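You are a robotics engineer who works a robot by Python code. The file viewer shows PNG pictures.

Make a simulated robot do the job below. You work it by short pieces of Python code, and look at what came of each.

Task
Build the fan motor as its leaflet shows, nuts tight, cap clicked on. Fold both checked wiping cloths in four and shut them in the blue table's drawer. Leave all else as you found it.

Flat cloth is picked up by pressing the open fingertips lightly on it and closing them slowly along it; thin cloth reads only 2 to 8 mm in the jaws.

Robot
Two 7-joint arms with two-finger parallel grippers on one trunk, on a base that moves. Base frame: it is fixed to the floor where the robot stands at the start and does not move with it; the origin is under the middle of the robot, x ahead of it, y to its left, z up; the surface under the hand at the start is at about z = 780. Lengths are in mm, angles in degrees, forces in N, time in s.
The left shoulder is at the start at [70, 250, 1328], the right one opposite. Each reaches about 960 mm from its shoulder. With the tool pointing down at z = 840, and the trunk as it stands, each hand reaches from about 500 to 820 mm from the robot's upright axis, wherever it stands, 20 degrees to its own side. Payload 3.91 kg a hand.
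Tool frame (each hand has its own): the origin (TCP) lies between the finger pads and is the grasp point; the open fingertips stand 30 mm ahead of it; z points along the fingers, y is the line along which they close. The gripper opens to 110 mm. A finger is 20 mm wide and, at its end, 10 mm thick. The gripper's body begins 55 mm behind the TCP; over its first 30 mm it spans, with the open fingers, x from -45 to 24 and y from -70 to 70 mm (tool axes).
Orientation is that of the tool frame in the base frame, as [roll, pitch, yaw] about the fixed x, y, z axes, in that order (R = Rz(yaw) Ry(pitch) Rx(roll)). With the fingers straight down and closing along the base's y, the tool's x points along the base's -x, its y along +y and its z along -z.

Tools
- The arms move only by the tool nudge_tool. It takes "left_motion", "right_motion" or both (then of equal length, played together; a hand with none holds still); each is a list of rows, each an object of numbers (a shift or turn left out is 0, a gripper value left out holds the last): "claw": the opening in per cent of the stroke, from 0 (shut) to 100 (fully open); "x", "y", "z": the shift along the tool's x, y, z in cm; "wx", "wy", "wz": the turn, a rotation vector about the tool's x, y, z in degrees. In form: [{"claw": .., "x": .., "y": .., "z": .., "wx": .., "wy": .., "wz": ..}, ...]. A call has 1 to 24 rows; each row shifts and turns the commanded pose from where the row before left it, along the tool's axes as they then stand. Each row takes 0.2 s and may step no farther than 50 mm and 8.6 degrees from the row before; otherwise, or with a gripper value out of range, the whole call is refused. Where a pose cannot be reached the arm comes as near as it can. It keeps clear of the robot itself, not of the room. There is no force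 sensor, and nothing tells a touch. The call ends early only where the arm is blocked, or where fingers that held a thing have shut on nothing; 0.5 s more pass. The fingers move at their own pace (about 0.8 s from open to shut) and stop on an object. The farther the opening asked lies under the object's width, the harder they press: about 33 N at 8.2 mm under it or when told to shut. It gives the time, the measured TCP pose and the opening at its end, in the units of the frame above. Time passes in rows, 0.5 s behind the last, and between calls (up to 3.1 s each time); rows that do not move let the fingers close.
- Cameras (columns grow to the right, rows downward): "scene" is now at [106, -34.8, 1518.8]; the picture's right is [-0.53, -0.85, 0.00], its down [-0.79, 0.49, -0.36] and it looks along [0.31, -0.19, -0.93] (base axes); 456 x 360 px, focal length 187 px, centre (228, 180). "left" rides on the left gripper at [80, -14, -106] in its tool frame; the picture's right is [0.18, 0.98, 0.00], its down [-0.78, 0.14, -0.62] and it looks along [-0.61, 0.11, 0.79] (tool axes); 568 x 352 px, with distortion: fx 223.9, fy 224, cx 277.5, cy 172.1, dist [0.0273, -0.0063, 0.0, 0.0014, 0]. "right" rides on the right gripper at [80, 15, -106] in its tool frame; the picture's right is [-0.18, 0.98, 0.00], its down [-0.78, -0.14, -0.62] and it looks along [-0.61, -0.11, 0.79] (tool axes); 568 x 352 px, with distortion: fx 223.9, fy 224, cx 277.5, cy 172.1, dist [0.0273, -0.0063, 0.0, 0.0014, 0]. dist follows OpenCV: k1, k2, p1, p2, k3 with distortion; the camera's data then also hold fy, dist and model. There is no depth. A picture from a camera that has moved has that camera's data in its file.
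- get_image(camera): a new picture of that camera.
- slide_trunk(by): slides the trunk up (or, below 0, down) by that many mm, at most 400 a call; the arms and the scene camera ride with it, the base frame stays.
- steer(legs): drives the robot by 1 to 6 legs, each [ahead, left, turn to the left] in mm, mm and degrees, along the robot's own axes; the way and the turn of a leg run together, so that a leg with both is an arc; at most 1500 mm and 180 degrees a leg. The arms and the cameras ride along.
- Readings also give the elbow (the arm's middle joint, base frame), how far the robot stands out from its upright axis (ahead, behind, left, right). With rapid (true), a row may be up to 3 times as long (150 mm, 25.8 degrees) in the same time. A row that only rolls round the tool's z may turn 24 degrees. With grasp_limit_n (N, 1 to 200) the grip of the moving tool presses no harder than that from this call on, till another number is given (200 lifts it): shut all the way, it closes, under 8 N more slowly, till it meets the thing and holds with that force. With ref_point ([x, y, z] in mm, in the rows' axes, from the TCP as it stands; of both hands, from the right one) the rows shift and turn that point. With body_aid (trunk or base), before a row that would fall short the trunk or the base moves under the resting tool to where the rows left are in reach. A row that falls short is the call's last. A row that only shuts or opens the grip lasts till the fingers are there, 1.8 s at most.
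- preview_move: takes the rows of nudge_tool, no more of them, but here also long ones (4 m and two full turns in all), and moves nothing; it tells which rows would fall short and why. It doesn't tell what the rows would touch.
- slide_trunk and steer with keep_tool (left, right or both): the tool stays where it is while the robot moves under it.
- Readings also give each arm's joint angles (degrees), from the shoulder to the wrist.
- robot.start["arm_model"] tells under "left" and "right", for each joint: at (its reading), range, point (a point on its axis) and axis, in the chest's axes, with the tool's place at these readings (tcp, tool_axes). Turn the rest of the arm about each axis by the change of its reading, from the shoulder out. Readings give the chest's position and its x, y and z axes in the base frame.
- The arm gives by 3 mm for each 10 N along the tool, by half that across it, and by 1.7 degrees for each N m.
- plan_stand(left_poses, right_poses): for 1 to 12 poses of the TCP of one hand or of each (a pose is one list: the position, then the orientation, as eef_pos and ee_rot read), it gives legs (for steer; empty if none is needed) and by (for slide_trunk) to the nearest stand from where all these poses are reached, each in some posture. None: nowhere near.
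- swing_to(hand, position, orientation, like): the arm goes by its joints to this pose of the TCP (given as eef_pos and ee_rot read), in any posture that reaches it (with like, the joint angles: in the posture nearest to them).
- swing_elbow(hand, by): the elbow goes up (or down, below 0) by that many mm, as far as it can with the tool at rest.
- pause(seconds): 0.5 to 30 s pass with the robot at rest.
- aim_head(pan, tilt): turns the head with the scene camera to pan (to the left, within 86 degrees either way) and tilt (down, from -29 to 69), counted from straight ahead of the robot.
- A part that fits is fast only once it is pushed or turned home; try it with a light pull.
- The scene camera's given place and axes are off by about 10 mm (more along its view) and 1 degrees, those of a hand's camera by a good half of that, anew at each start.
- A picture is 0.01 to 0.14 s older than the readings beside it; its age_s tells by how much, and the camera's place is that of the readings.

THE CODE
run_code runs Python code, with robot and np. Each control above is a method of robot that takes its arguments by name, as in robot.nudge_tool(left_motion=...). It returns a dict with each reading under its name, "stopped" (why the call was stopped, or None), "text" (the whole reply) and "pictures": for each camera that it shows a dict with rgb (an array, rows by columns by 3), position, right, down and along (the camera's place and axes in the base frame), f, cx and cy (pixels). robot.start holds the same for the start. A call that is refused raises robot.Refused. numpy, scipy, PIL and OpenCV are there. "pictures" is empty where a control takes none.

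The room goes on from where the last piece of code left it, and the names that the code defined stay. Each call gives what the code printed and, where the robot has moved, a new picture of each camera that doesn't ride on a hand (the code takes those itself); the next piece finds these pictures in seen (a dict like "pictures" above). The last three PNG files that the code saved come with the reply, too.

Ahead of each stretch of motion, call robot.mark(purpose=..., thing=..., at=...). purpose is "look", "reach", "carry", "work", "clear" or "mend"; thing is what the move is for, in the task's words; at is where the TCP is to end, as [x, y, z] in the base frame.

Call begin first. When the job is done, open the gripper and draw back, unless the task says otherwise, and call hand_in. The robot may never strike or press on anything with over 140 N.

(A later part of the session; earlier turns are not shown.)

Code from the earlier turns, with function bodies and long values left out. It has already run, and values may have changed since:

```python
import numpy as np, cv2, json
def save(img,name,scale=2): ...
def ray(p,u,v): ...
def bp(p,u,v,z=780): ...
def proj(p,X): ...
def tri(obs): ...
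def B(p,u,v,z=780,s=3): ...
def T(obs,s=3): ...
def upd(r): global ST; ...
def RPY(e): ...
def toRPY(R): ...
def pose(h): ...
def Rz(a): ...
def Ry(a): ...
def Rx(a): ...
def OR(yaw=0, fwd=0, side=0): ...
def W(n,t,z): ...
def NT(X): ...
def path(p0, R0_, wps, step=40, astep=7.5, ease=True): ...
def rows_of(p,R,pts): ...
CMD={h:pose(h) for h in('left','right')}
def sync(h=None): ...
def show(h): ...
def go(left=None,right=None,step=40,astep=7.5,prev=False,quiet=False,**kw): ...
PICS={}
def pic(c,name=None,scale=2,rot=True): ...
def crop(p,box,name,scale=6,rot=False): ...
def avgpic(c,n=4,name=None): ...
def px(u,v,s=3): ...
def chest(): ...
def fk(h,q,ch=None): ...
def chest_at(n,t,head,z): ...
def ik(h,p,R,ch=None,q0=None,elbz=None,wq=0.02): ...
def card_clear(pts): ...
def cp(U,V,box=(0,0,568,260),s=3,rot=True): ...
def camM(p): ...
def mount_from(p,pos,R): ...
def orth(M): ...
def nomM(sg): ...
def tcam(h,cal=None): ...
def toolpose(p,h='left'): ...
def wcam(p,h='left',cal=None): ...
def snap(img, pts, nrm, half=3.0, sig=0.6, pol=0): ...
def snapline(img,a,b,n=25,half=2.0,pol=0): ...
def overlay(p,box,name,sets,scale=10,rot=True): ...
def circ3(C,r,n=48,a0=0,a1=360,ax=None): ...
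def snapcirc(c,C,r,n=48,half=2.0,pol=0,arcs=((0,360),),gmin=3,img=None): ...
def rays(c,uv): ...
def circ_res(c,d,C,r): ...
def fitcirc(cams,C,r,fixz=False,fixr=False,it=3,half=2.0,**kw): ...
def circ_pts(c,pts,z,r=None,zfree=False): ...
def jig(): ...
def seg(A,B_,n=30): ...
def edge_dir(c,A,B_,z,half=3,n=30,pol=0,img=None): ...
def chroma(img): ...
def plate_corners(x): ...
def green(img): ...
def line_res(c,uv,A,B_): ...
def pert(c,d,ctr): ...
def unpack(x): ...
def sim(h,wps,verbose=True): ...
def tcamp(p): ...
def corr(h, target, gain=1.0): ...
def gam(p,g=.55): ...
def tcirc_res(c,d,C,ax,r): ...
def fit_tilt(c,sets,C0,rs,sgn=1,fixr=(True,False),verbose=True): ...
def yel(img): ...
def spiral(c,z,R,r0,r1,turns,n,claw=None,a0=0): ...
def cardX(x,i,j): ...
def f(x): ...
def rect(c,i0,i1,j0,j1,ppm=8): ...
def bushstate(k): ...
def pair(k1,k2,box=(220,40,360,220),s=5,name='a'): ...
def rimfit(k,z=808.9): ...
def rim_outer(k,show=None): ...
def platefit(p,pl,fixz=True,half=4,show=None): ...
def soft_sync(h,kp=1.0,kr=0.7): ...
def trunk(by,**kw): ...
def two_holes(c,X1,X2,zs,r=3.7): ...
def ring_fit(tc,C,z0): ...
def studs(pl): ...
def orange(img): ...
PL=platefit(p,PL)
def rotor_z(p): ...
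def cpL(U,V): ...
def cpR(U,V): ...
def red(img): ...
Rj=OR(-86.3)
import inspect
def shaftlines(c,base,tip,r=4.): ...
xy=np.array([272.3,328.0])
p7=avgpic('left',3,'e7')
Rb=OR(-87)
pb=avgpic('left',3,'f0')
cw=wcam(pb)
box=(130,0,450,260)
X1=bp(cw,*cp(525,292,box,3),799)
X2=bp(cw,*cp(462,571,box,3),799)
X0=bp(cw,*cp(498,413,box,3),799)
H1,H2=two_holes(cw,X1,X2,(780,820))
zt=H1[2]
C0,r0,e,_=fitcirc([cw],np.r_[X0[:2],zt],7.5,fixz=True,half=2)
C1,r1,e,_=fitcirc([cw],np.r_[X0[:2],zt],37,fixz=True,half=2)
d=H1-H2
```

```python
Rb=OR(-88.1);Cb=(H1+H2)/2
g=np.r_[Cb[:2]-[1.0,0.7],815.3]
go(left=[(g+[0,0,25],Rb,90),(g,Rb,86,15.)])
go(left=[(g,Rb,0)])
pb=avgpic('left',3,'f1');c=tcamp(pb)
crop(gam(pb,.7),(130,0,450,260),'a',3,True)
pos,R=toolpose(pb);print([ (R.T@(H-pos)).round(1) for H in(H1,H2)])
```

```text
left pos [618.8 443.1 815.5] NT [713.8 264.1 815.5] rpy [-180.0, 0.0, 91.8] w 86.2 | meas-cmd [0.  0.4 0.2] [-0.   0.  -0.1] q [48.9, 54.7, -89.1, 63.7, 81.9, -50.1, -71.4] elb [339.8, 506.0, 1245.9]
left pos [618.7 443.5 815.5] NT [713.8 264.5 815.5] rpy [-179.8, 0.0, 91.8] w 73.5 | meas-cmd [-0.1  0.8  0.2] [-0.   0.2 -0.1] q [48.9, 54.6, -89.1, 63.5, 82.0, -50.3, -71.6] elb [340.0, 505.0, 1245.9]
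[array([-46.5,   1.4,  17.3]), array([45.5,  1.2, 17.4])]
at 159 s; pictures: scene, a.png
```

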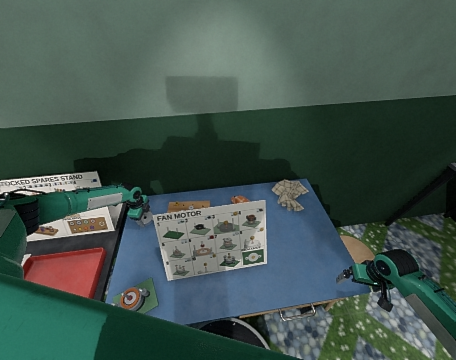

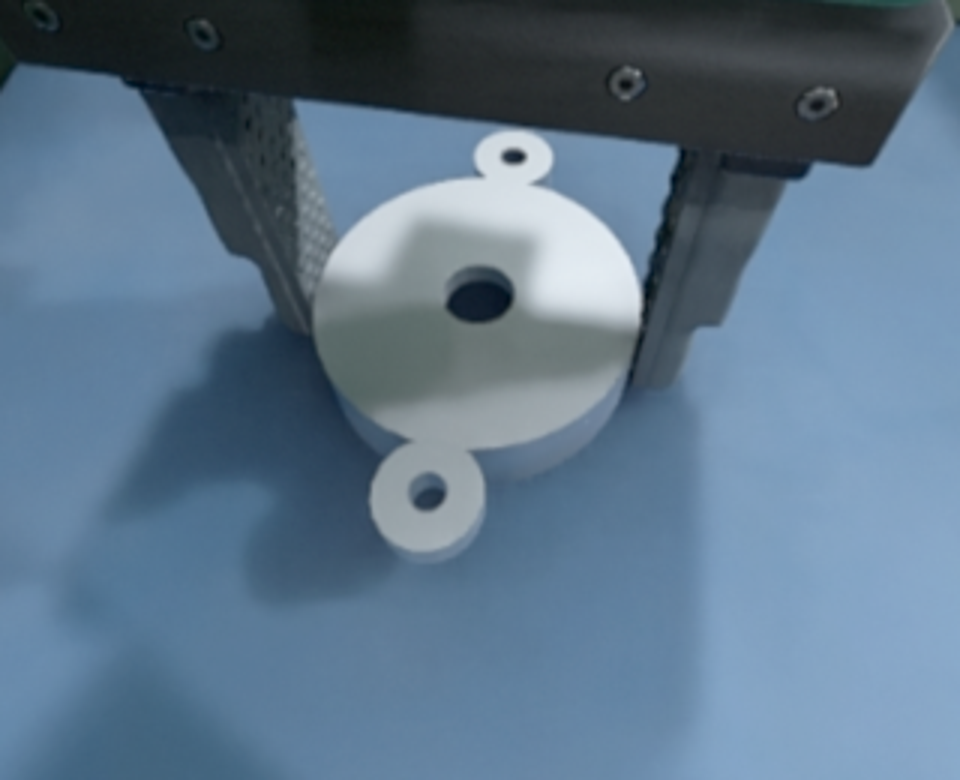

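```python
box=(130,0,450,260)
Y1=bp(c,*cp(514,156,box,3),17.4);Y2=bp(c,*cp(428,491,box,3),17.4);Y0=bp(c,*cp(480,294,box,3),17.4)
G1,G2=two_holes(c,Y1,Y2,(5,30));print(G1,G2,(G1+G2)/2)
print(fitcirc([c],np.r_[Y0[:2],G1[2]],8,fixz=True,half=1.5)[:3],fitcirc([c],np.r_[Y0[:2],G1[2]],37,fixz=True,half=2)[:3])
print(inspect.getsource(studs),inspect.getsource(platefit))
print(studs(PL))
Rk=OR(-54.3)
tgt=np.r_[272.3,328.5,955.]
sim('left',[(W(714,264,870),Rb,None),(W(680,262,930),Rb,None),(W(540,258,955),OR(-70),None),(tgt,Rk,None)])
```

```text
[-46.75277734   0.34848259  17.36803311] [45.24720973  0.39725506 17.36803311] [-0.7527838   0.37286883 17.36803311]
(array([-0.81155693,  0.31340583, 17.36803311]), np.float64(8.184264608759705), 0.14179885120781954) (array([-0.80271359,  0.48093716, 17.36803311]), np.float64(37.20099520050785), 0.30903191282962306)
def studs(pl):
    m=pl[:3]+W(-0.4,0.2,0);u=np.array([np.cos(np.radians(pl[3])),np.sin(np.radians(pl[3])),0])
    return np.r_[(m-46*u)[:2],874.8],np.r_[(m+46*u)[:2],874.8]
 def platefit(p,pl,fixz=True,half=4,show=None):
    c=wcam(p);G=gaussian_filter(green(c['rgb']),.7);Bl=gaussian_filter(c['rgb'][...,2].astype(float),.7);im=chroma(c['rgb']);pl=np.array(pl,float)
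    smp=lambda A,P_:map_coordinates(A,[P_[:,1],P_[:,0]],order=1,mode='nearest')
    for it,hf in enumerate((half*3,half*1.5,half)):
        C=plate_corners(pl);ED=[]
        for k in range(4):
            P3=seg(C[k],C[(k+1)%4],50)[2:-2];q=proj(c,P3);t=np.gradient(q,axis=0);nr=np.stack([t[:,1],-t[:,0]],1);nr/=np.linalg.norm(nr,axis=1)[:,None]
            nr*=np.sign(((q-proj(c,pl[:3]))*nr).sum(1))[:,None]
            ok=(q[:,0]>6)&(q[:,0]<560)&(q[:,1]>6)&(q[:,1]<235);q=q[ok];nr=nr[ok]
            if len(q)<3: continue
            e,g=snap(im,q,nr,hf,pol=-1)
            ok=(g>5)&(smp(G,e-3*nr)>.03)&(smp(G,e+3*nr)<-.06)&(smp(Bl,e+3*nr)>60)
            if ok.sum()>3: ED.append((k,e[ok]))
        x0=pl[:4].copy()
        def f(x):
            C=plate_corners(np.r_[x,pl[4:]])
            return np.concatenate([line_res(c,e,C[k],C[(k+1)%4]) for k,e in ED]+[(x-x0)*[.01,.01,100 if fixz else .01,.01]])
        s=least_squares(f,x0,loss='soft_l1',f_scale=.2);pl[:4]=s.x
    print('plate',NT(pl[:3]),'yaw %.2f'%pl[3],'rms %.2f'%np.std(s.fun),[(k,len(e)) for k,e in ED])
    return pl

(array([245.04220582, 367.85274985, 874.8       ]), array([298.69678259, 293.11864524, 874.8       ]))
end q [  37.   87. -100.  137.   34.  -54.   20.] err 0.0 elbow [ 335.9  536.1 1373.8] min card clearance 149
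at 159 s; pictures: none, as the robot has not moved
```

```python
robot.mark(purpose='carry',thing='front bell',at=[272.,329.,872.])
hc=(G1+G2)/2
tgt=np.r_[(np.array([272.3,329.3,0])-Rk@np.r_[hc[:2],0])[:2]-[0,1.2],955.]
go(left=[(W(712,264,860),Rb,None),(W(680,262,925),OR(-84),None),(W(540,258,955),OR(-70),None),(W(420,250,956),OR(-58),None),(tgt,Rk,None,25.)])
pb=avgpic('left',4,'f2')
crop(gam(pb,.7),(130,0,450,260),'a',3,True)
```

```text
left pos [271.6 329.8 956.2] NT [349.  246.4 956.2] rpy [-180.0, 0.1, 125.5] w 73.5 | meas-cmd [0.  1.3 1.2] [-0.1 -0.1 -0.2] q [33.8, 87.9, -97.0, 136.7, 33.7, -53.8, 19.3] elb [178.0, 603.9, 1378.1]
at 162 s; pictures: scene, a.png
```

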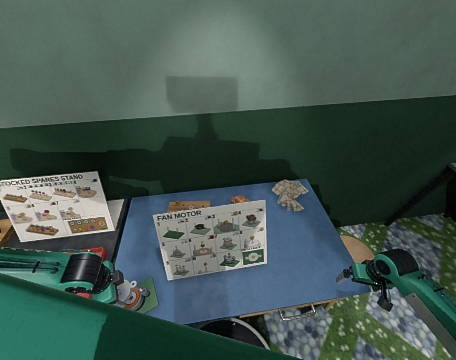

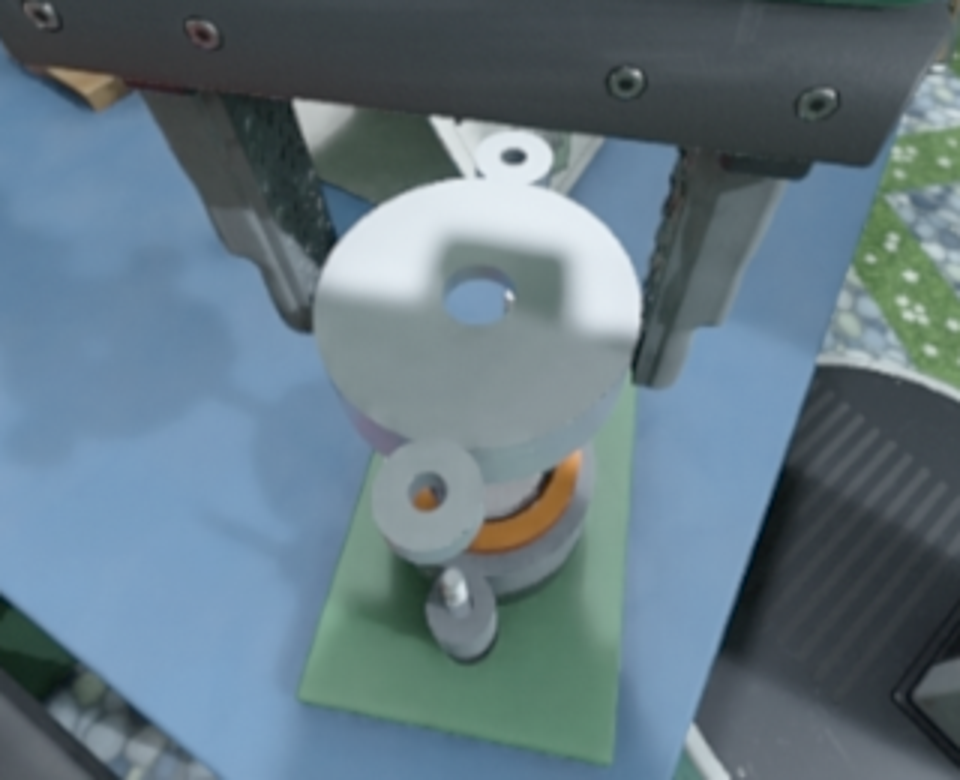

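```python
pl=platefit(pb,PL);SA,SB=studs(pl);print(SA,SB)
cw=wcam(pb);pos,R=toolpose(pb)
print('holes now',pos+R@G2,pos+R@G1)
q=cp(453,575,box,3)
for z in(874,876,878): print('stud A seen',bp(cw,*q,z))
cw7=wcam(PICS['e7']);q7=cp(567,765,(220,40,360,200),6)
print(tri([(cw,*q),(cw7,*q7)]))
overlay(gam(pb,.7),(270,25,330,110),'a',[proj(cw,circ3(SA,3,16)),proj(cw,circ3(np.r_[SA[:2],835],3,16))],scale=11)
```

```text
plate [349.8 246.6 788.5] yaw -54.26 rms 0.09 [(0, 42), (1, 44), (3, 22)]
[245.04663873 367.59838108 874.8       ] [298.79043957 292.92841476 874.8       ]
holes now [245.77168446 366.84880666 938.45164968] [299.11753581 291.89403246 938.49601316]
stud A seen [245.51287781 366.6070392  874.        ]
stud A seen [245.07273161 366.80593159 876.        ]
stud A seen [244.63258542 367.00482397 878.        ]
(array([244.02424978, 367.56207677, 879.40626659]), [array([ 0.2, -0.7]), array([0.2, 0.7])])
at 162 s; pictures: a.png
```

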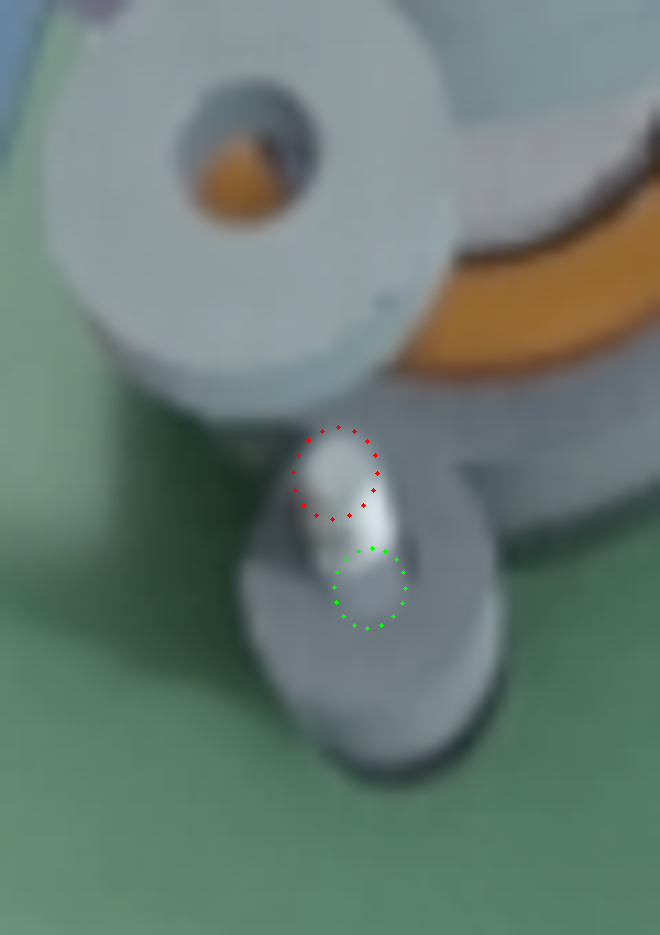

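```python
Rk=OR(-54.1)
xy=CMD['left'][0][:2]+[-0.5,0.8]
go(left=[(np.r_[xy,935.],Rk,None,15.),(np.r_[xy,905.5],Rk,None,12.)])
pb=avgpic('left',4,'f3');pl2=platefit(pb,pl)
cw=wcam(pb);pos,R=toolpose(pb)
print('holes now',pos+R@G2,pos+R@G1,studs(pl2))
overlay(gam(pb,.7),(250,40,340,230),'a',[proj(cw,circ3(SA,3,16)),proj(cw,circ3(SB,3,16))],scale=6)
```

```text
left pos [270.7 330.8 905.8] NT [348.4 247.6 905.8] rpy [180.0, 0.1, 126.0] w 73.5 | meas-cmd [-0.4  1.5  0.3] [-0.1 -0.1  0.1] q [36.5, 82.1, -104.5, 129.9, 29.0, -50.4, 23.6] elb [199.9, 597.2, 1346.1]
plate [349.3 246.8 788.5] yaw -54.18 rms 0.14 [(0, 46), (1, 35), (3, 24)]
holes now [244.59344146 367.5889316  888.28751466] [298.55632263 293.07728303 888.4347682 ] (array([244.45519346, 367.57403187, 874.8       ]), array([298.29277591, 292.97165446, 874.8       ]))
at 164 s; pictures: scene, a.png
```

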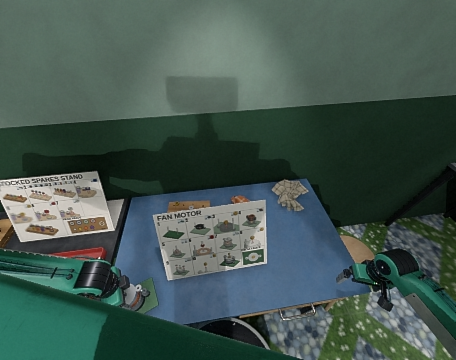

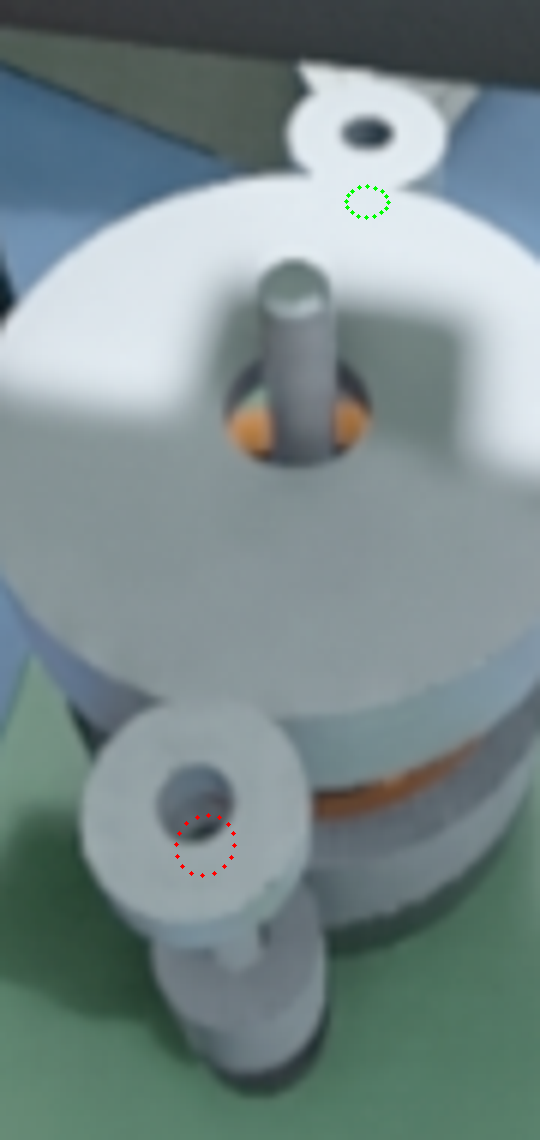

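```python
go(left=[(np.r_[xy,895.],Rk,None,4.)])
if pose('left')[0][2]<897:
    go(left=[(np.r_[xy,876.],Rk,None,6.),(np.r_[xy,870.5],Rk,None,3.)])
pb=avgpic('left',4,'f4')
crop(gam(pb,.7),(200,20,380,240),'a',4,True)
```

```text
left pos [270.9 330.7 895.8] NT [348.6 247.5 895.8] rpy [-179.9, 0.1, 126.0] w 73.5 | meas-cmd [-0.2  1.4  0.8] [-0.1  0.   0.1] q [35.8, 81.0, -104.6, 128.3, 28.3, -49.7, 24.2] elb [203.9, 595.1, 1339.0]
left pos [271.9 330.2 872.9] NT [349.4 246.7 872.9] rpy [-179.9, -0.1, 125.9] w 73.5 | meas-cmd [0.8 0.9 2.4] [0.  0.1 0. ] q [34.4, 78.2, -104.6, 124.8, 27.2, -48.5, 25.3] elb [212.9, 589.9, 1322.1]
at 166 s; pictures: scene, a.png
```

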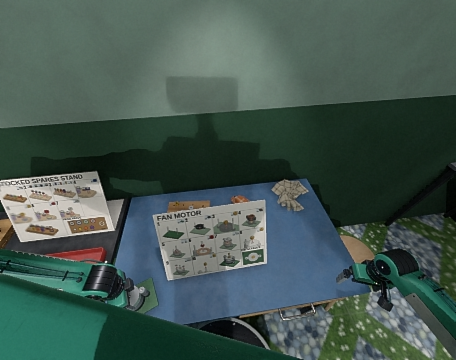

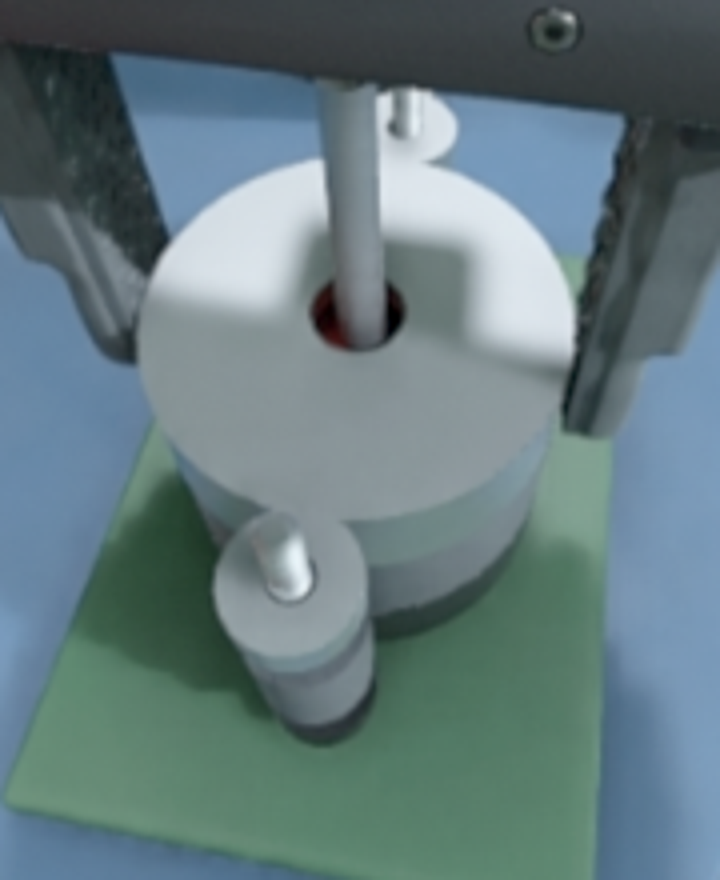

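```python
xy=xy+[0.5,0]
go(left=[(np.r_[xy,868.5],Rk,None)])
robot.mark(purpose='clear',thing='front bell',at=[272.,329.,950.])
go(left=[(np.r_[xy,872.],Rk,88),(np.r_[xy,874.],Rk,88),(np.r_[xy,950.],Rk,None,35.)])
pb=avgpic('left',4,'f5');pl=platefit(pb,pl2)
crop(gam(pb,.7),(200,0,380,200),'a',5,True)
for yw in(-60,-75,-90,-40):
    print(yw);sim('left',[(W(540,255,948),OR(-60),None),(W(690,220,940),OR(yw),None),(W(775,107,890),OR(yw),None),(W(775,107,834),OR(yw),None)])
```

```text
left pos [272.  330.2 872.8] NT [349.5 246.7 872.8] rpy [-179.7, -0.1, 125.9] w 73.5 | meas-cmd [0.4 0.9 4.3] [-0.1  0.3  0. ] q [34.4, 78.2, -104.6, 124.7, 27.5, -48.4, 25.1] elb [212.9, 589.9, 1322.1]
left pos [271.5 330.8 950.5] NT [349.2 247.4 950.5] rpy [179.8, 0.2, 126.0] w 88.5 | meas-cmd [-0.1  1.5  0.5] [-0.  -0.3  0.1] q [37.2, 87.5, -101.3, 136.1, 32.7, -53.2, 20.5] elb [180.0, 604.1, 1376.1]
plate [349.4 246.7 788.5] yaw -54.20 rms 0.12 [(0, 43), (1, 46), (2, 18), (3, 26)]
-60
end q [ 55.  36. -87.  50.  78. -59. -38.] err 0.0 elbow [ 511.2  280.8 1217.6] min card clearance 112
-75
end q [ 55.  36. -87.  50.  79. -59. -53.] err 0.0 elbow [ 511.9  280.6 1218.8] min card clearance 112
-90
end q [ 56.  36. -88.  50.  79. -59. -68.] err 0.0 elbow [ 512.6  280.4 1220. ] min card clearance 113
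-40
end q [ 55.  36. -86.  50.  78. -59. -18.] err 0.0 elbow [ 510.2  281.  1216. ] min card clearance 111
at 168 s; pictures: scene, a.png
```

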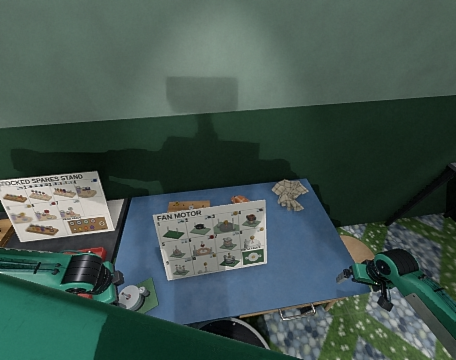

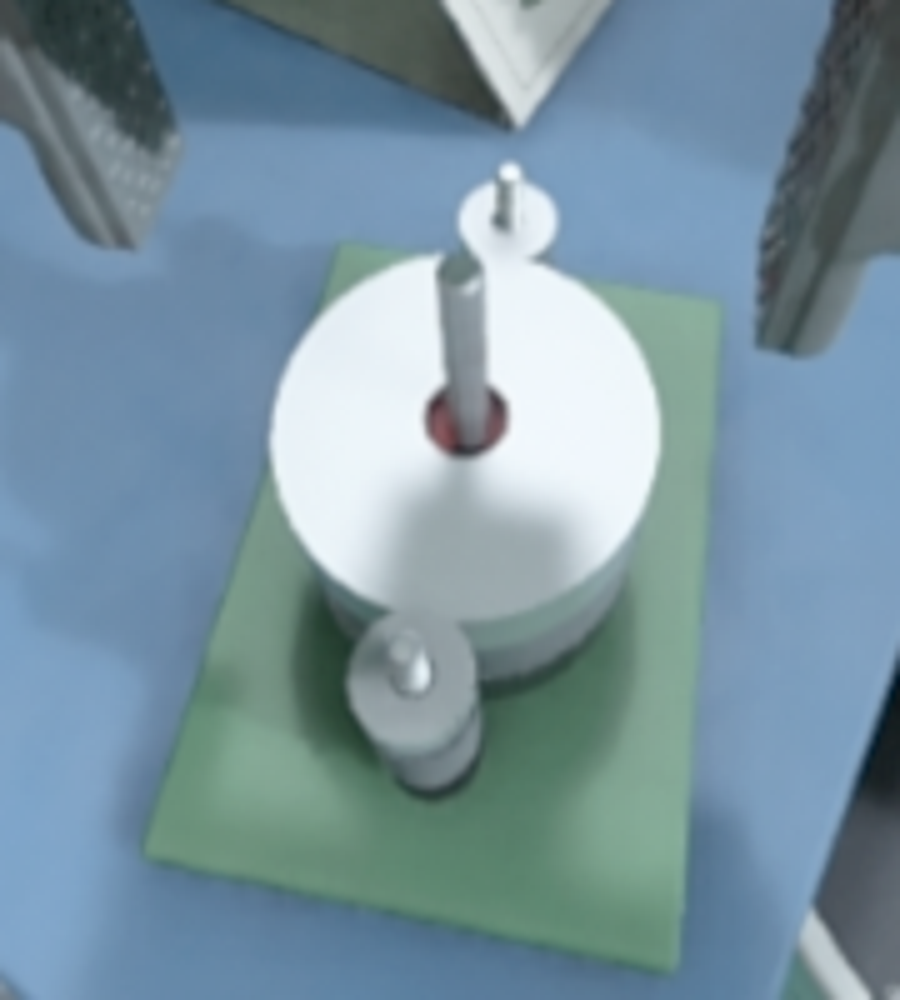

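```python
cw=wcam(pb);box=(200,0,380,200)
T5=bp(cw,*cp(460,270,box,5),909.5);print('tip',T5)
Cc,rc,e,_=fitcirc([cw],np.r_[271.8,330.,855.4],37.2,fixr=True,half=2.5);print('bell',Cc,rc,e)
print('hole',fitcirc([cw],np.r_[Cc[:2],855.4],8.2,fixz=True,half=1.5)[:3])
print('studs',bp(cw,*cp(402,652,box,5),876),bp(cw,*cp(509,173,box,5),876),studs(pl))
Rr=OR(-75)
robot.mark(purpose='reach',thing='second bush',at=[float(v) for v in W(775,107,834)])
go(left=[(W(420,252,950),OR(-58),70),(W(540,255,945),OR(-64),50),(W(690,220,935),OR(-72),38),(W(755,135,905),Rr,38),(W(775,107,880),Rr,38)])
pb=avgpic('left',4,'g0')
crop(gam(pb,.7),(200,40,380,240),'a',5,True)
```

```text
tip [272.15457527 329.09861427 909.5       ]
bell [272.59149942 329.77146007 855.35345093] 37.199999999828904 0.1727622850536766
hole (array([272.51451718, 329.78948821, 855.4       ]), np.float64(8.111924642228288), 0.14681102648415872)
studs [244.31891122 368.06459524 876.        ] [297.67779869 293.90198963 876.        ] (array([244.58668629, 367.51449049, 874.8       ]), array([298.39981018, 292.89446839, 874.8       ]))
left pos [719.7 307.8 880.3] NT [775.4 107.  880.3] rpy [-179.9, 0.1, 105.0] w 38.5 | meas-cmd [0.4 0.1 0.3] [-0.1  0.1 -0. ] q [58.2, 41.5, -86.5, 60.1, 77.4, -62.8, -49.1] elb [413.0, 434.0, 1245.0]
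at 171 s; pictures: scene, a.png
```

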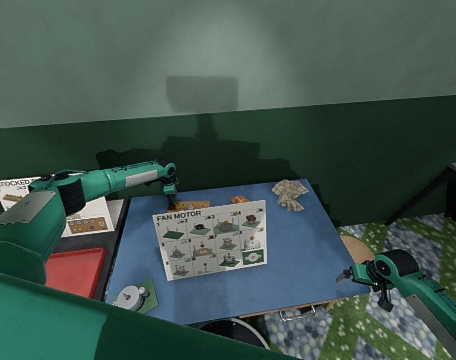

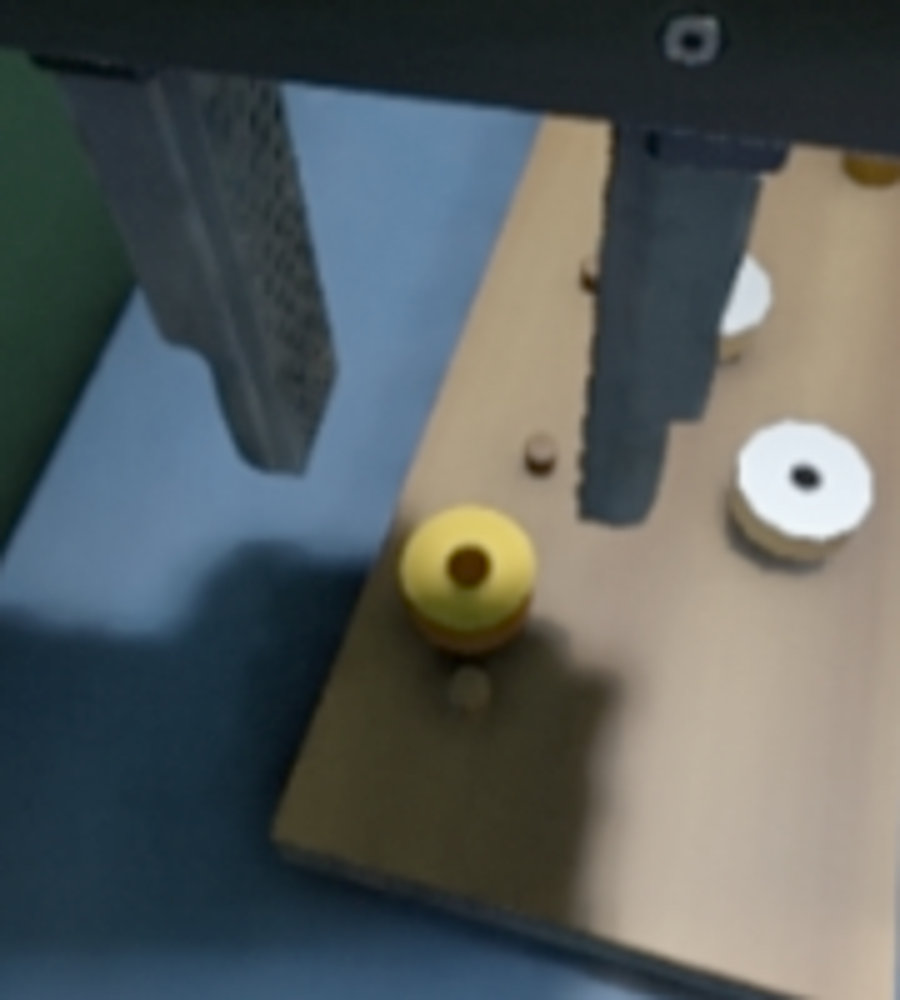

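```python
cw=wcam(gam(pb,.7));box=(200,40,380,240)
X=bp(cw,*cp(468,566,box,5),811);print(NT(X))
Ch,rh,e,_=fitcirc([cw],X,4.2,fixz=True,half=1.5);print('hole',NT(Ch),rh,e)
Cf,rf,e,_=fitcirc([cw],X,11.5,fixz=True,half=2);print('flange',NT(Cf),rf,e)
print('peg',NT(bp(cw,*cp(468,688,box,5),802)))
print('nutA',NT(bp(cw,*cp(805,476,box,5),808)))
overlay(gam(pb,.7),(265,95,310,150),'a',[proj(cw,circ3(Ch,rh,20)),proj(cw,circ3(Cf,rf)),proj(cw,circ3(Cf-[0,0,10],rf))],scale=16)
crop(gam(pb,.7),(100,40,380,260),'b',3,True)
```

```text
[773.7 107.5 811. ]
hole [773.7 107.6 811. ] 3.9006128144433645 0.1316871314638203
flange [773.8 107.4 811. ] 11.545737620392764 0.12549693724811786
peg [770.5 125.4 802. ]
nutA [715.5  77.3 808. ]
at 171 s; pictures: a.png, b.png
```

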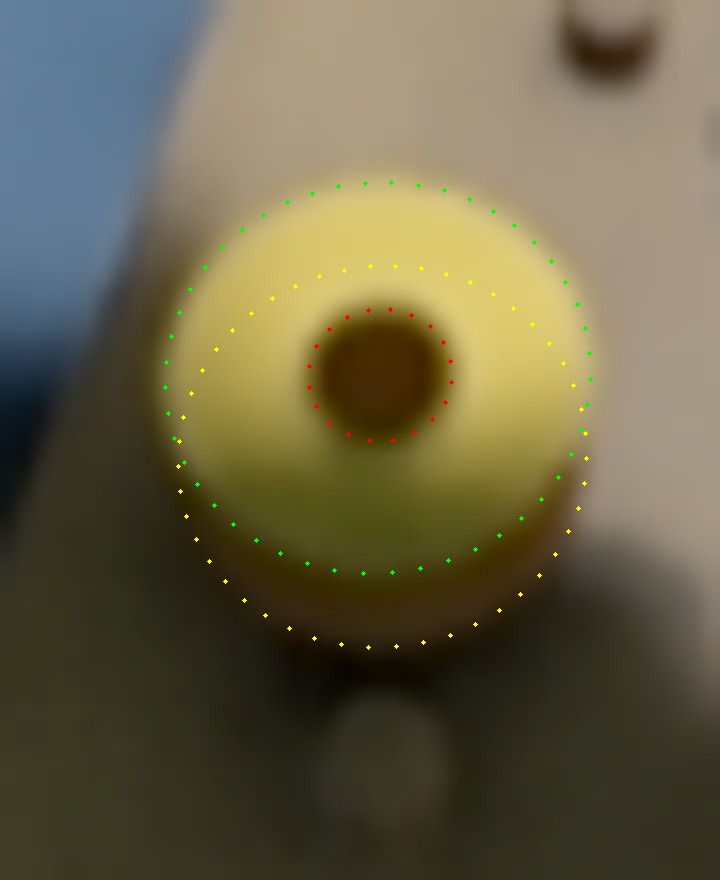

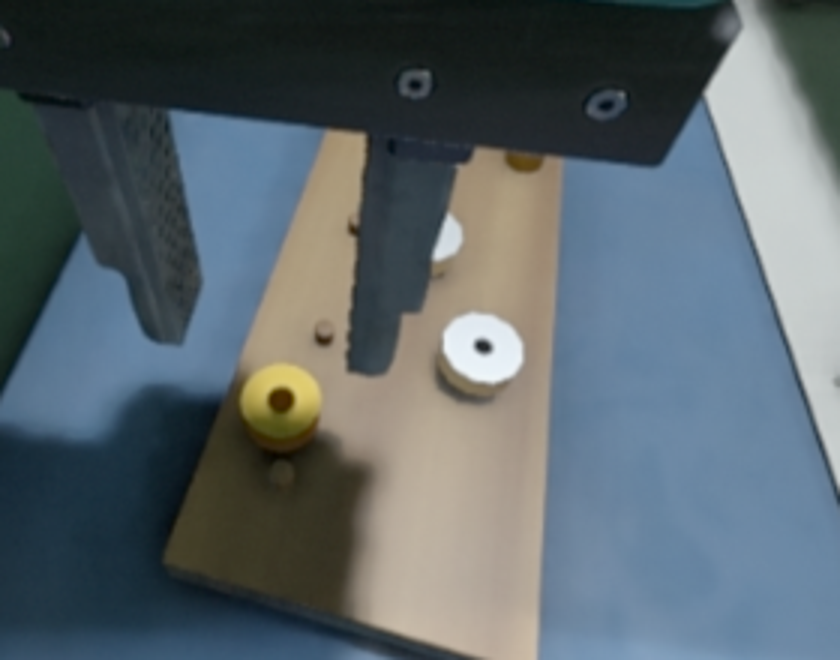

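```python
g=np.r_[Cf[:2]-[0.2,0.2],834.6]
go(left=[(g+[0,0,15],Rr,34),(g,Rr,32,10.)])
pa=avgpic('left',3,'g1');ca=wcam(gam(pa,.7))
C2,r2,e,_=fitcirc([cw,ca],Cf,11.5,half=2);print('flange both',NT(C2),r2,e)
pos,R=toolpose(pa);print('in tool',R.T@(C2-pos))
overlay(gam(pa,.7),(250,120,330,190),'a',[proj(ca,circ3(C2,4,20)),proj(ca,circ3(C2,r2)),proj(ca,circ3(C2-[0,0,10],r2))],scale=11)
```

```text
left pos [718.4 308.4 835. ] NT [774.3 107.9 835. ] rpy [-179.9, 0.0, 105.0] w 32.5 | meas-cmd [0.5 0.8 0.4] [-0.   0.1 -0. ] q [55.6, 37.4, -87.6, 52.3, 78.8, -58.7, -52.6] elb [417.0, 410.9, 1223.1]
flange both [773.8 107.6 811.5] 11.467750037240666 0.23816746655387888
in tool [-0.52649253 -0.24955937 23.29617841]
at 173 s; pictures: scene, a.png
```

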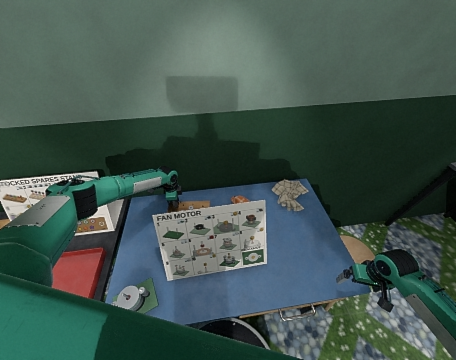

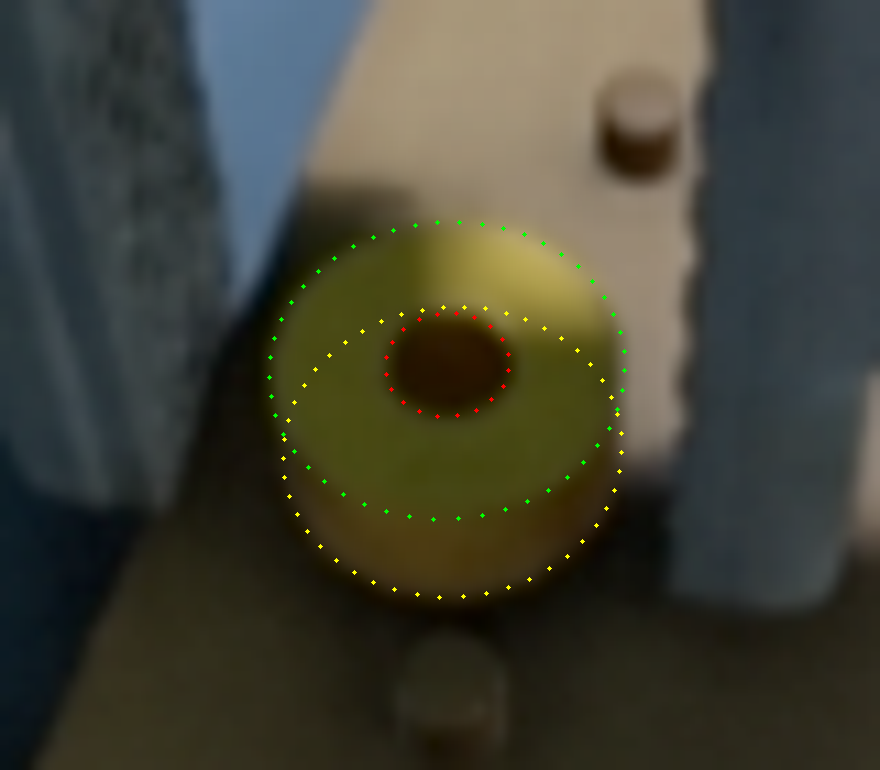

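```python
go(left=[(g,Rr,0)])
pa=avgpic('left',3,'g2');c=tcamp(gam(pa,.7))
hb,rb_,e,_=fitcirc([c],[-0.5,0,23.3],4.1,fixz=True,half=1.5);print(hb,rb_,e)
robot.mark(purpose='carry',thing='second bush',at=[272.,329.,889.])
Rj=OR(-86.3)
tgt=np.r_[272.2,328.2,958.]
go(left=[(g+[0,0,20],Rr,None,15.),(W(765,125,890),Rr,None),(W(690,220,940),OR(-78),None),(W(540,255,958),OR(-82),None),(W(420,248,959),Rj,None),(tgt,Rj,None,25.)])
pb=avgpic('left',4,'g3');c=tcamp(gam(pb,.7))
hb,rb_,e,_=fitcirc([c],hb,4.1,fixz=True,half=1.5);print(hb,rb_,e)
print(fitcirc([c],hb,11.5,fixz=True,half=1.5)[:3])
cw=wcam(pb);print(toolpose(pb)[0])
Cc2,rc,e,_=fitcirc([cw],Cc,37.2,fixr=True,half=2.5);print('bell',Cc2,rc,e)
overlay(gam(pb,.7),(255,85,325,185),'a',[proj(c,circ3(hb,4.1,20)),proj(c,circ3(hb,11.5)),proj(cw,circ3(T5,4,20)),shaftlines(cw,np.r_[Cc2[:2],855],T5)],scale=10)
```

```text
left pos [718.2 309.2 835. ] NT [774.3 108.7 835. ] rpy [-179.8, 0.0, 105.0] w 21.0 | meas-cmd [0.3 1.6 0.4] [-0.1  0.2  0. ] q [55.5, 37.4, -87.5, 52.2, 78.9, -58.7, -52.8] elb [417.1, 410.9, 1221.7]
[-1.0684197   0.14599934 23.3       ] 4.050883128700051 0.12155598884971076
left pos [273.1 330.5 959.2] NT [350.6 246.7 959.2] rpy [180.0, 0.1, 93.7] w 21.0 | meas-cmd [0.9 2.3 1.2] [-0.1 -0.  -0. ] q [34.9, 88.2, -97.6, 136.9, 34.5, -53.9, -13.1] elb [176.9, 604.8, 1381.0]
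[-0.94802166 -0.04080437 23.3       ] 3.9782907391699163 0.06185897101907682
(array([-1.35557922, -0.08290111, 23.3       ]), np.float64(11.43179969806478), 0.39623633884819576)
[272.91354269 330.71928574 958.86082197]
bell [271.98112297 329.42043186 855.30148781] 37.19999999999148 0.40417061779241104
at 178 s; pictures: scene, a.png
```

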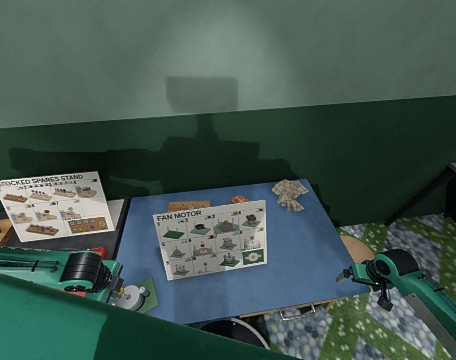

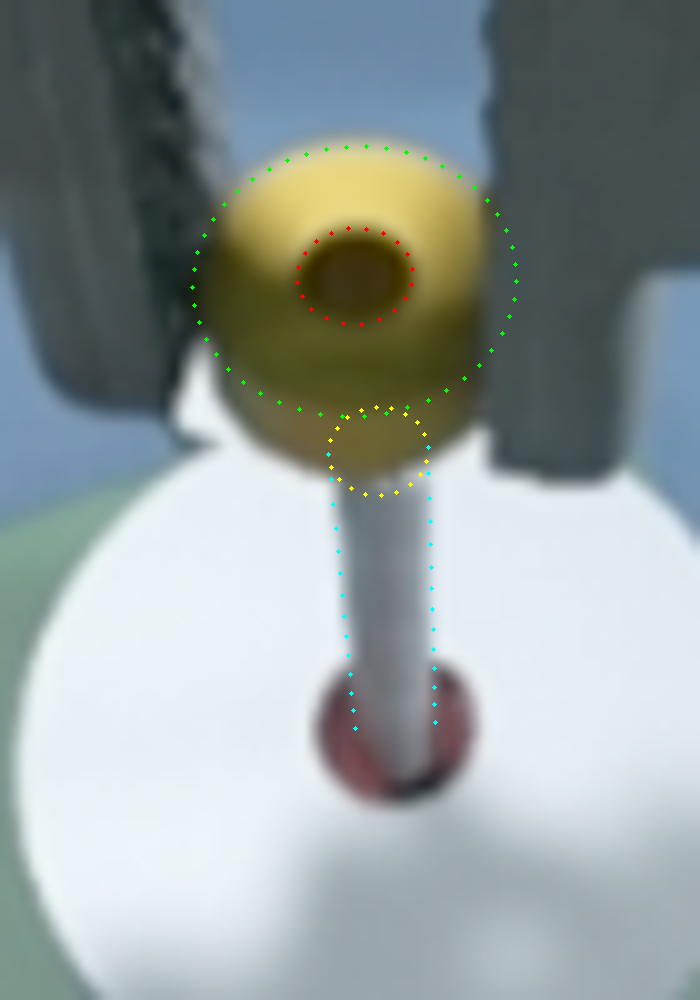

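```python
c7=wcam(PICS['e7']);q=cp(427,333,(220,40,360,200),6)
print('e7 tip',bp(c7,*q,909.5), fitcirc([c7],bp(c7,*q,909.5),3.5,fixz=True,half=1.2)[:3])
c5=wcam(PICS['f5']);q5=cp(460,270,(200,0,380,200),5)
print(tri([(c7,*q),(c5,*q5)]))
# shaft's side-to-side place just under the bush
im=gam(pb,.7)['rgb'].astype(float).mean(2)
for row in(134,132,130,128,126,124,122):
    pr=im[row,278:296];bg=np.linspace(pr[:2].mean(),pr[-2:].mean(),len(pr));w=np.clip(bg-pr,0,60);u=278+(w*np.arange(len(pr))).sum()/w.sum()
    d=ray(cw,u,row);s=(329.2-cw['position'][1])/d[1];print(row,round(u,2),(cw['position']+s*d).round(2))
```

```text
e7 tip [271.80244768 328.81861856 909.5       ] (array([271.80146506, 328.95718046, 909.5       ]), np.float64(3.0647796937139), 0.13826289630348973)
(array([271.5369021 , 329.59343978, 910.85210559]), [array([-0., -0.]), array([-0.,  0.])])
134 286.33 [272.13 329.2  900.56]
132 286.17 [272.09 329.2  897.01]
130 286.08 [272.12 329.2  893.32]
128 286.05 [272.2 329.2 889.5]
126 285.99 [272.25 329.2  885.57]
124 285.94 [272.31 329.2  881.5 ]
122 285.7 [272.2 329.2 877.4]
at 178 s; pictures: none, as the robot has not moved
```

```python
TIP=np.array([272.0,329.2,909.6])
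xy=np.array([271.7,328.6])
go(left=[(np.r_[xy,950.5],Rj,None,4.)])
pb=avgpic('left',4,'g4');pos,R=toolpose(pb);print(pos,'bore bottom',pos+R@(hb+[0,0,16]))
```

```text
left pos [272.5 330.2 950.6] NT [350.  246.6 950.6] rpy [-179.9, 0.0, 93.7] w 21.0 | meas-cmd [0.8 1.6 0.1] [-0.   0.1 -0. ] q [34.3, 87.2, -97.9, 135.8, 33.5, -53.5, -12.4] elb [181.2, 603.9, 1375.0]
[272.3416486  330.42178622 950.24582507] bore bottom [272.30219247 329.48542595 910.94554412]
at 179 s; pictures: scene
```

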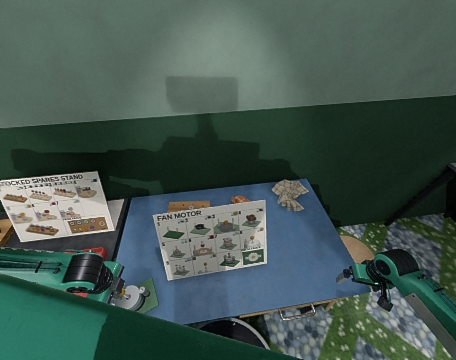

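```python
xy=np.array([271.5,328.5])
go(left=[(np.r_[xy,945.],Rj,None,2.)])
pb=avgpic('left',3,'g5')
pair('g4','g5',(255,90,325,185),7)
```

```text
left pos [272.2 330.6 945.2] NT [349.8 247.1 945.2] rpy [-179.9, 0.1, 93.7] w 21.0 | meas-cmd [0.7 2.1 0.2] [-0.1  0.1 -0. ] q [33.9, 86.6, -98.1, 135.1, 33.1, -53.1, -12.1] elb [183.2, 603.1, 1371.0]
at 180 s; pictures: scene, a.png
```

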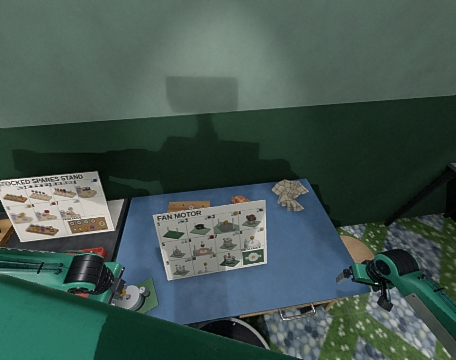

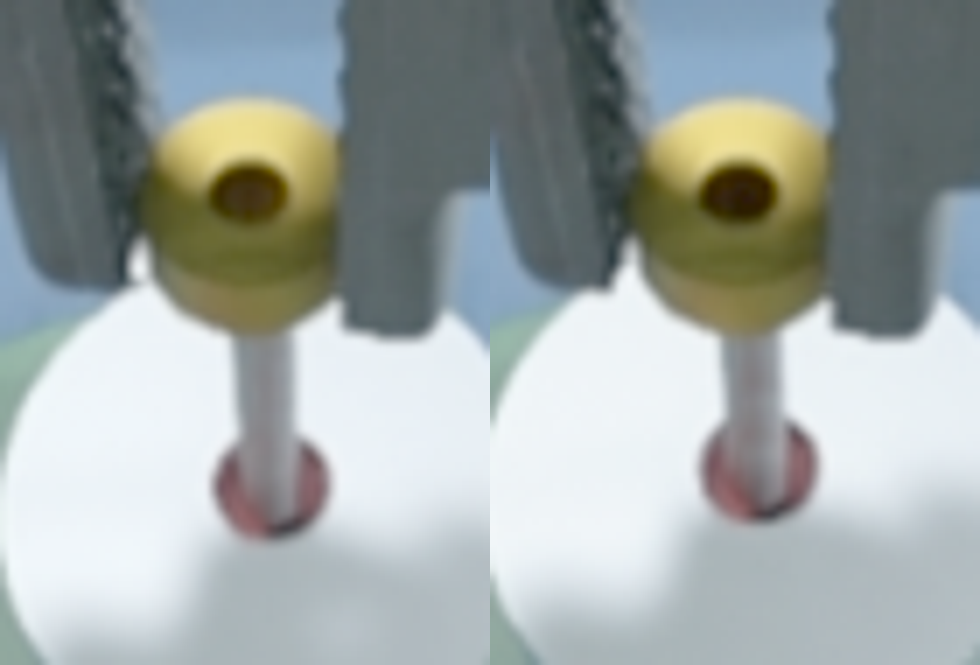

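```python
xy=np.array([271.8,328.7])
go(left=[(np.r_[xy,935.],Rj,None,5.),(np.r_[xy,897.],Rj,None,12.)])
pb=avgpic('left',3,'g6');pos,R=toolpose(pb);cw=wcam(pb)
Cc2,rc,e,_=fitcirc([cw],Cc,37.2,fixr=True,fixz=True,half=2.5);print('bell',Cc2,rc,e,'bore bottom',pos+R@(hb+[0,0,16]))
overlay(gam(pb,.7),(220,70,360,210),'a',[proj(cw,circ3(Cc2,37.2)),proj(cw,circ3(Cc2,8.1,20))],scale=6)
```

```text
left pos [272.2 330.9 897. ] NT [349.9 247.3 897. ] rpy [-179.9, 0.1, 93.7] w 21.0 | meas-cmd [0.4 2.2 0. ] [-0.1  0.1 -0. ] q [36.6, 81.0, -105.1, 128.4, 28.8, -49.9, -8.3] elb [204.9, 595.0, 1339.2]
bell [271.62083786 329.2685051  855.35339338] 37.19976596203782 0.3382931556121425 bore bottom [272.02848791 329.89955307 857.48295853]
at 182 s; pictures: scene, a.png
```

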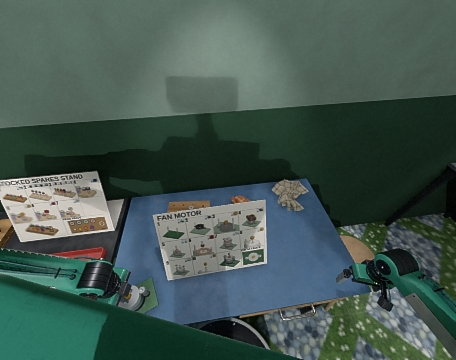

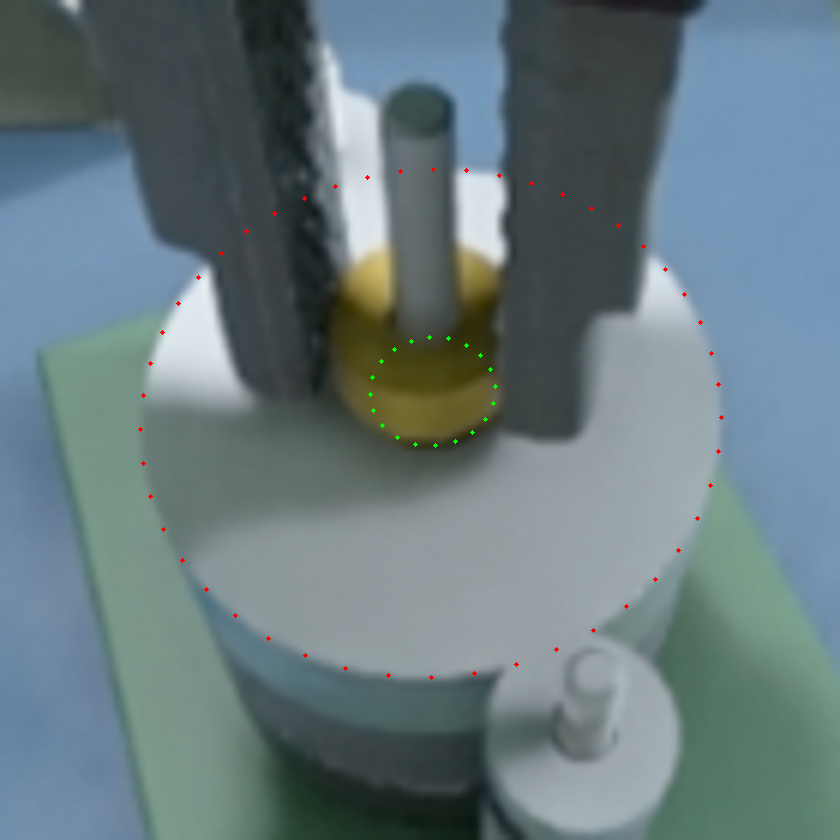

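```python
xy=xy+[-0.3,-0.6]
go(left=[(np.r_[xy,896.],Rj,None),(np.r_[xy,891.],Rj,None,2.)])
pb=avgpic('left',3,'g7')
pair('g6','g7',(250,110,330,200),6)
```

```text
left pos [271.8 329.7 896.2] NT [349.2 246.3 896.2] rpy [-179.9, 0.0, 93.6] w 21.0 | meas-cmd [0.3 1.6 5.2] [-0.   0.1 -0.1] q [36.5, 80.7, -105.0, 128.3, 28.8, -50.0, -8.3] elb [205.9, 595.0, 1337.9]
at 183 s; pictures: scene, a.png
```

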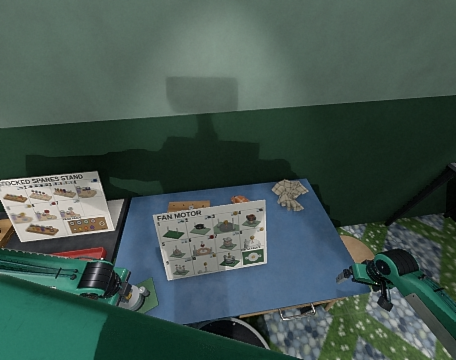

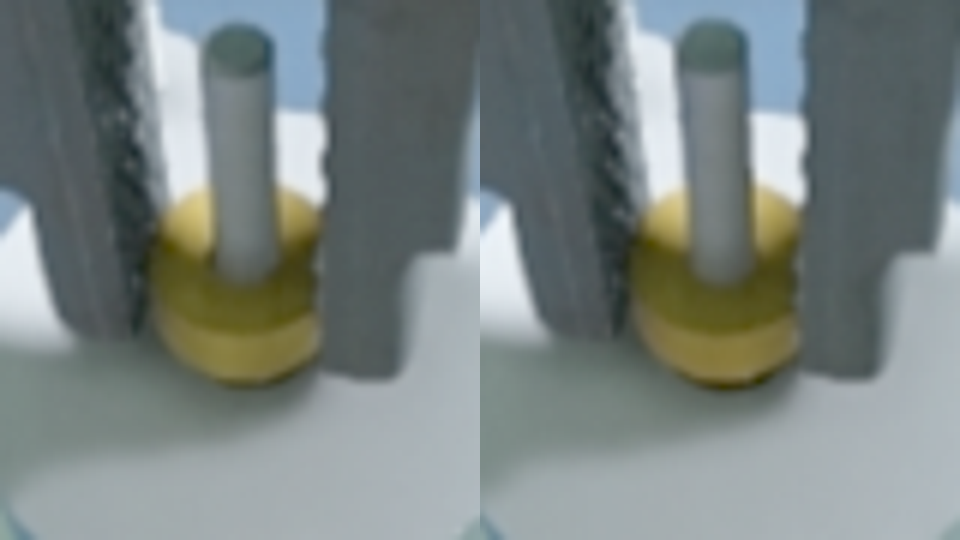

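```python
xy=np.array([272.0,328.9])
w=[(np.r_[CMD['left'][0][:2],896.],Rj,None),(np.r_[xy,896.],Rj,None),(np.r_[xy,893.5],Rj,None)]+spiral(xy,893.3,Rj,0.6,1.2,1.0,8,a0=90)+[(np.r_[xy,893.3],Rj,None)]
go(left=w)
pb=avgpic('left',3,'g8')
pair('g7','g8',(250,110,330,200),6)
```

```text
left pos [272.2 330.  896.1] NT [349.6 246.5 896.1] rpy [-180.0, 0.2, 93.6] w 20.5 | meas-cmd [0.2 1.1 2.8] [-0.2 -0.  -0.1] q [36.3, 80.9, -104.8, 128.2, 28.8, -49.6, -8.4] elb [205.2, 594.8, 1337.9]
at 186 s; pictures: scene, a.png
```

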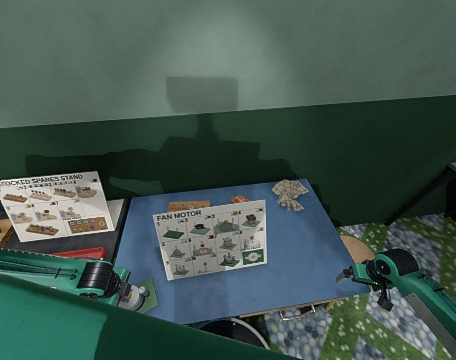

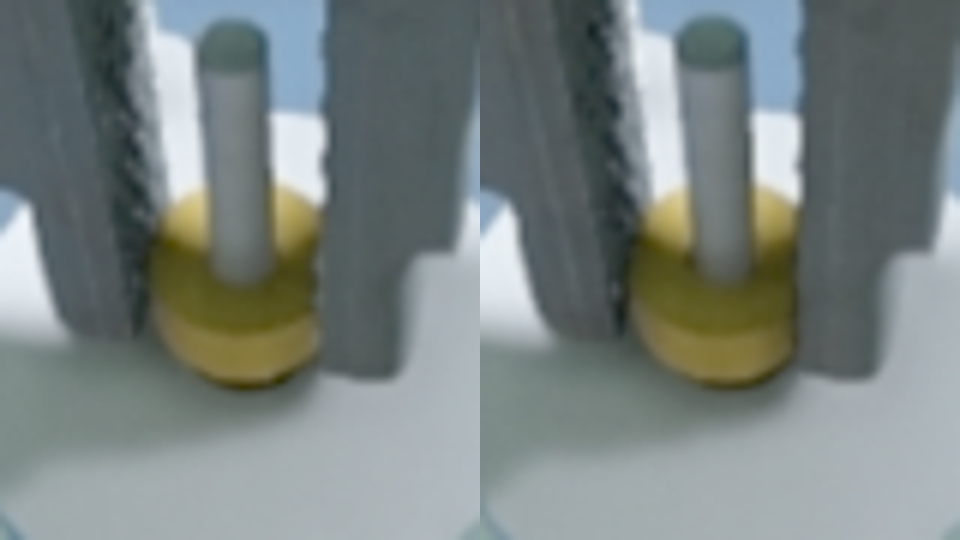

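```python
pb=avgpic('left',8,'g9');c=tcamp(gam(pb,.8));pos,R=toolpose(pb)
Bt=R.T@(Cc-pos);print('bell guess',Bt)
overlay(gam(pb,.8),(225,80,355,200),'a',[proj(c,circ3(Bt,37.2,72)),proj(c,circ3(hb,11.5,36)),proj(c,circ3(Bt,8.15,24))],scale=8)
crop(gam(pb,.8),(268,125,312,178),'b',18,True)
```

```text
bell guess [-0.3223673   0.26831878 40.60250095]
at 186 s; pictures: a.png, b.png
```

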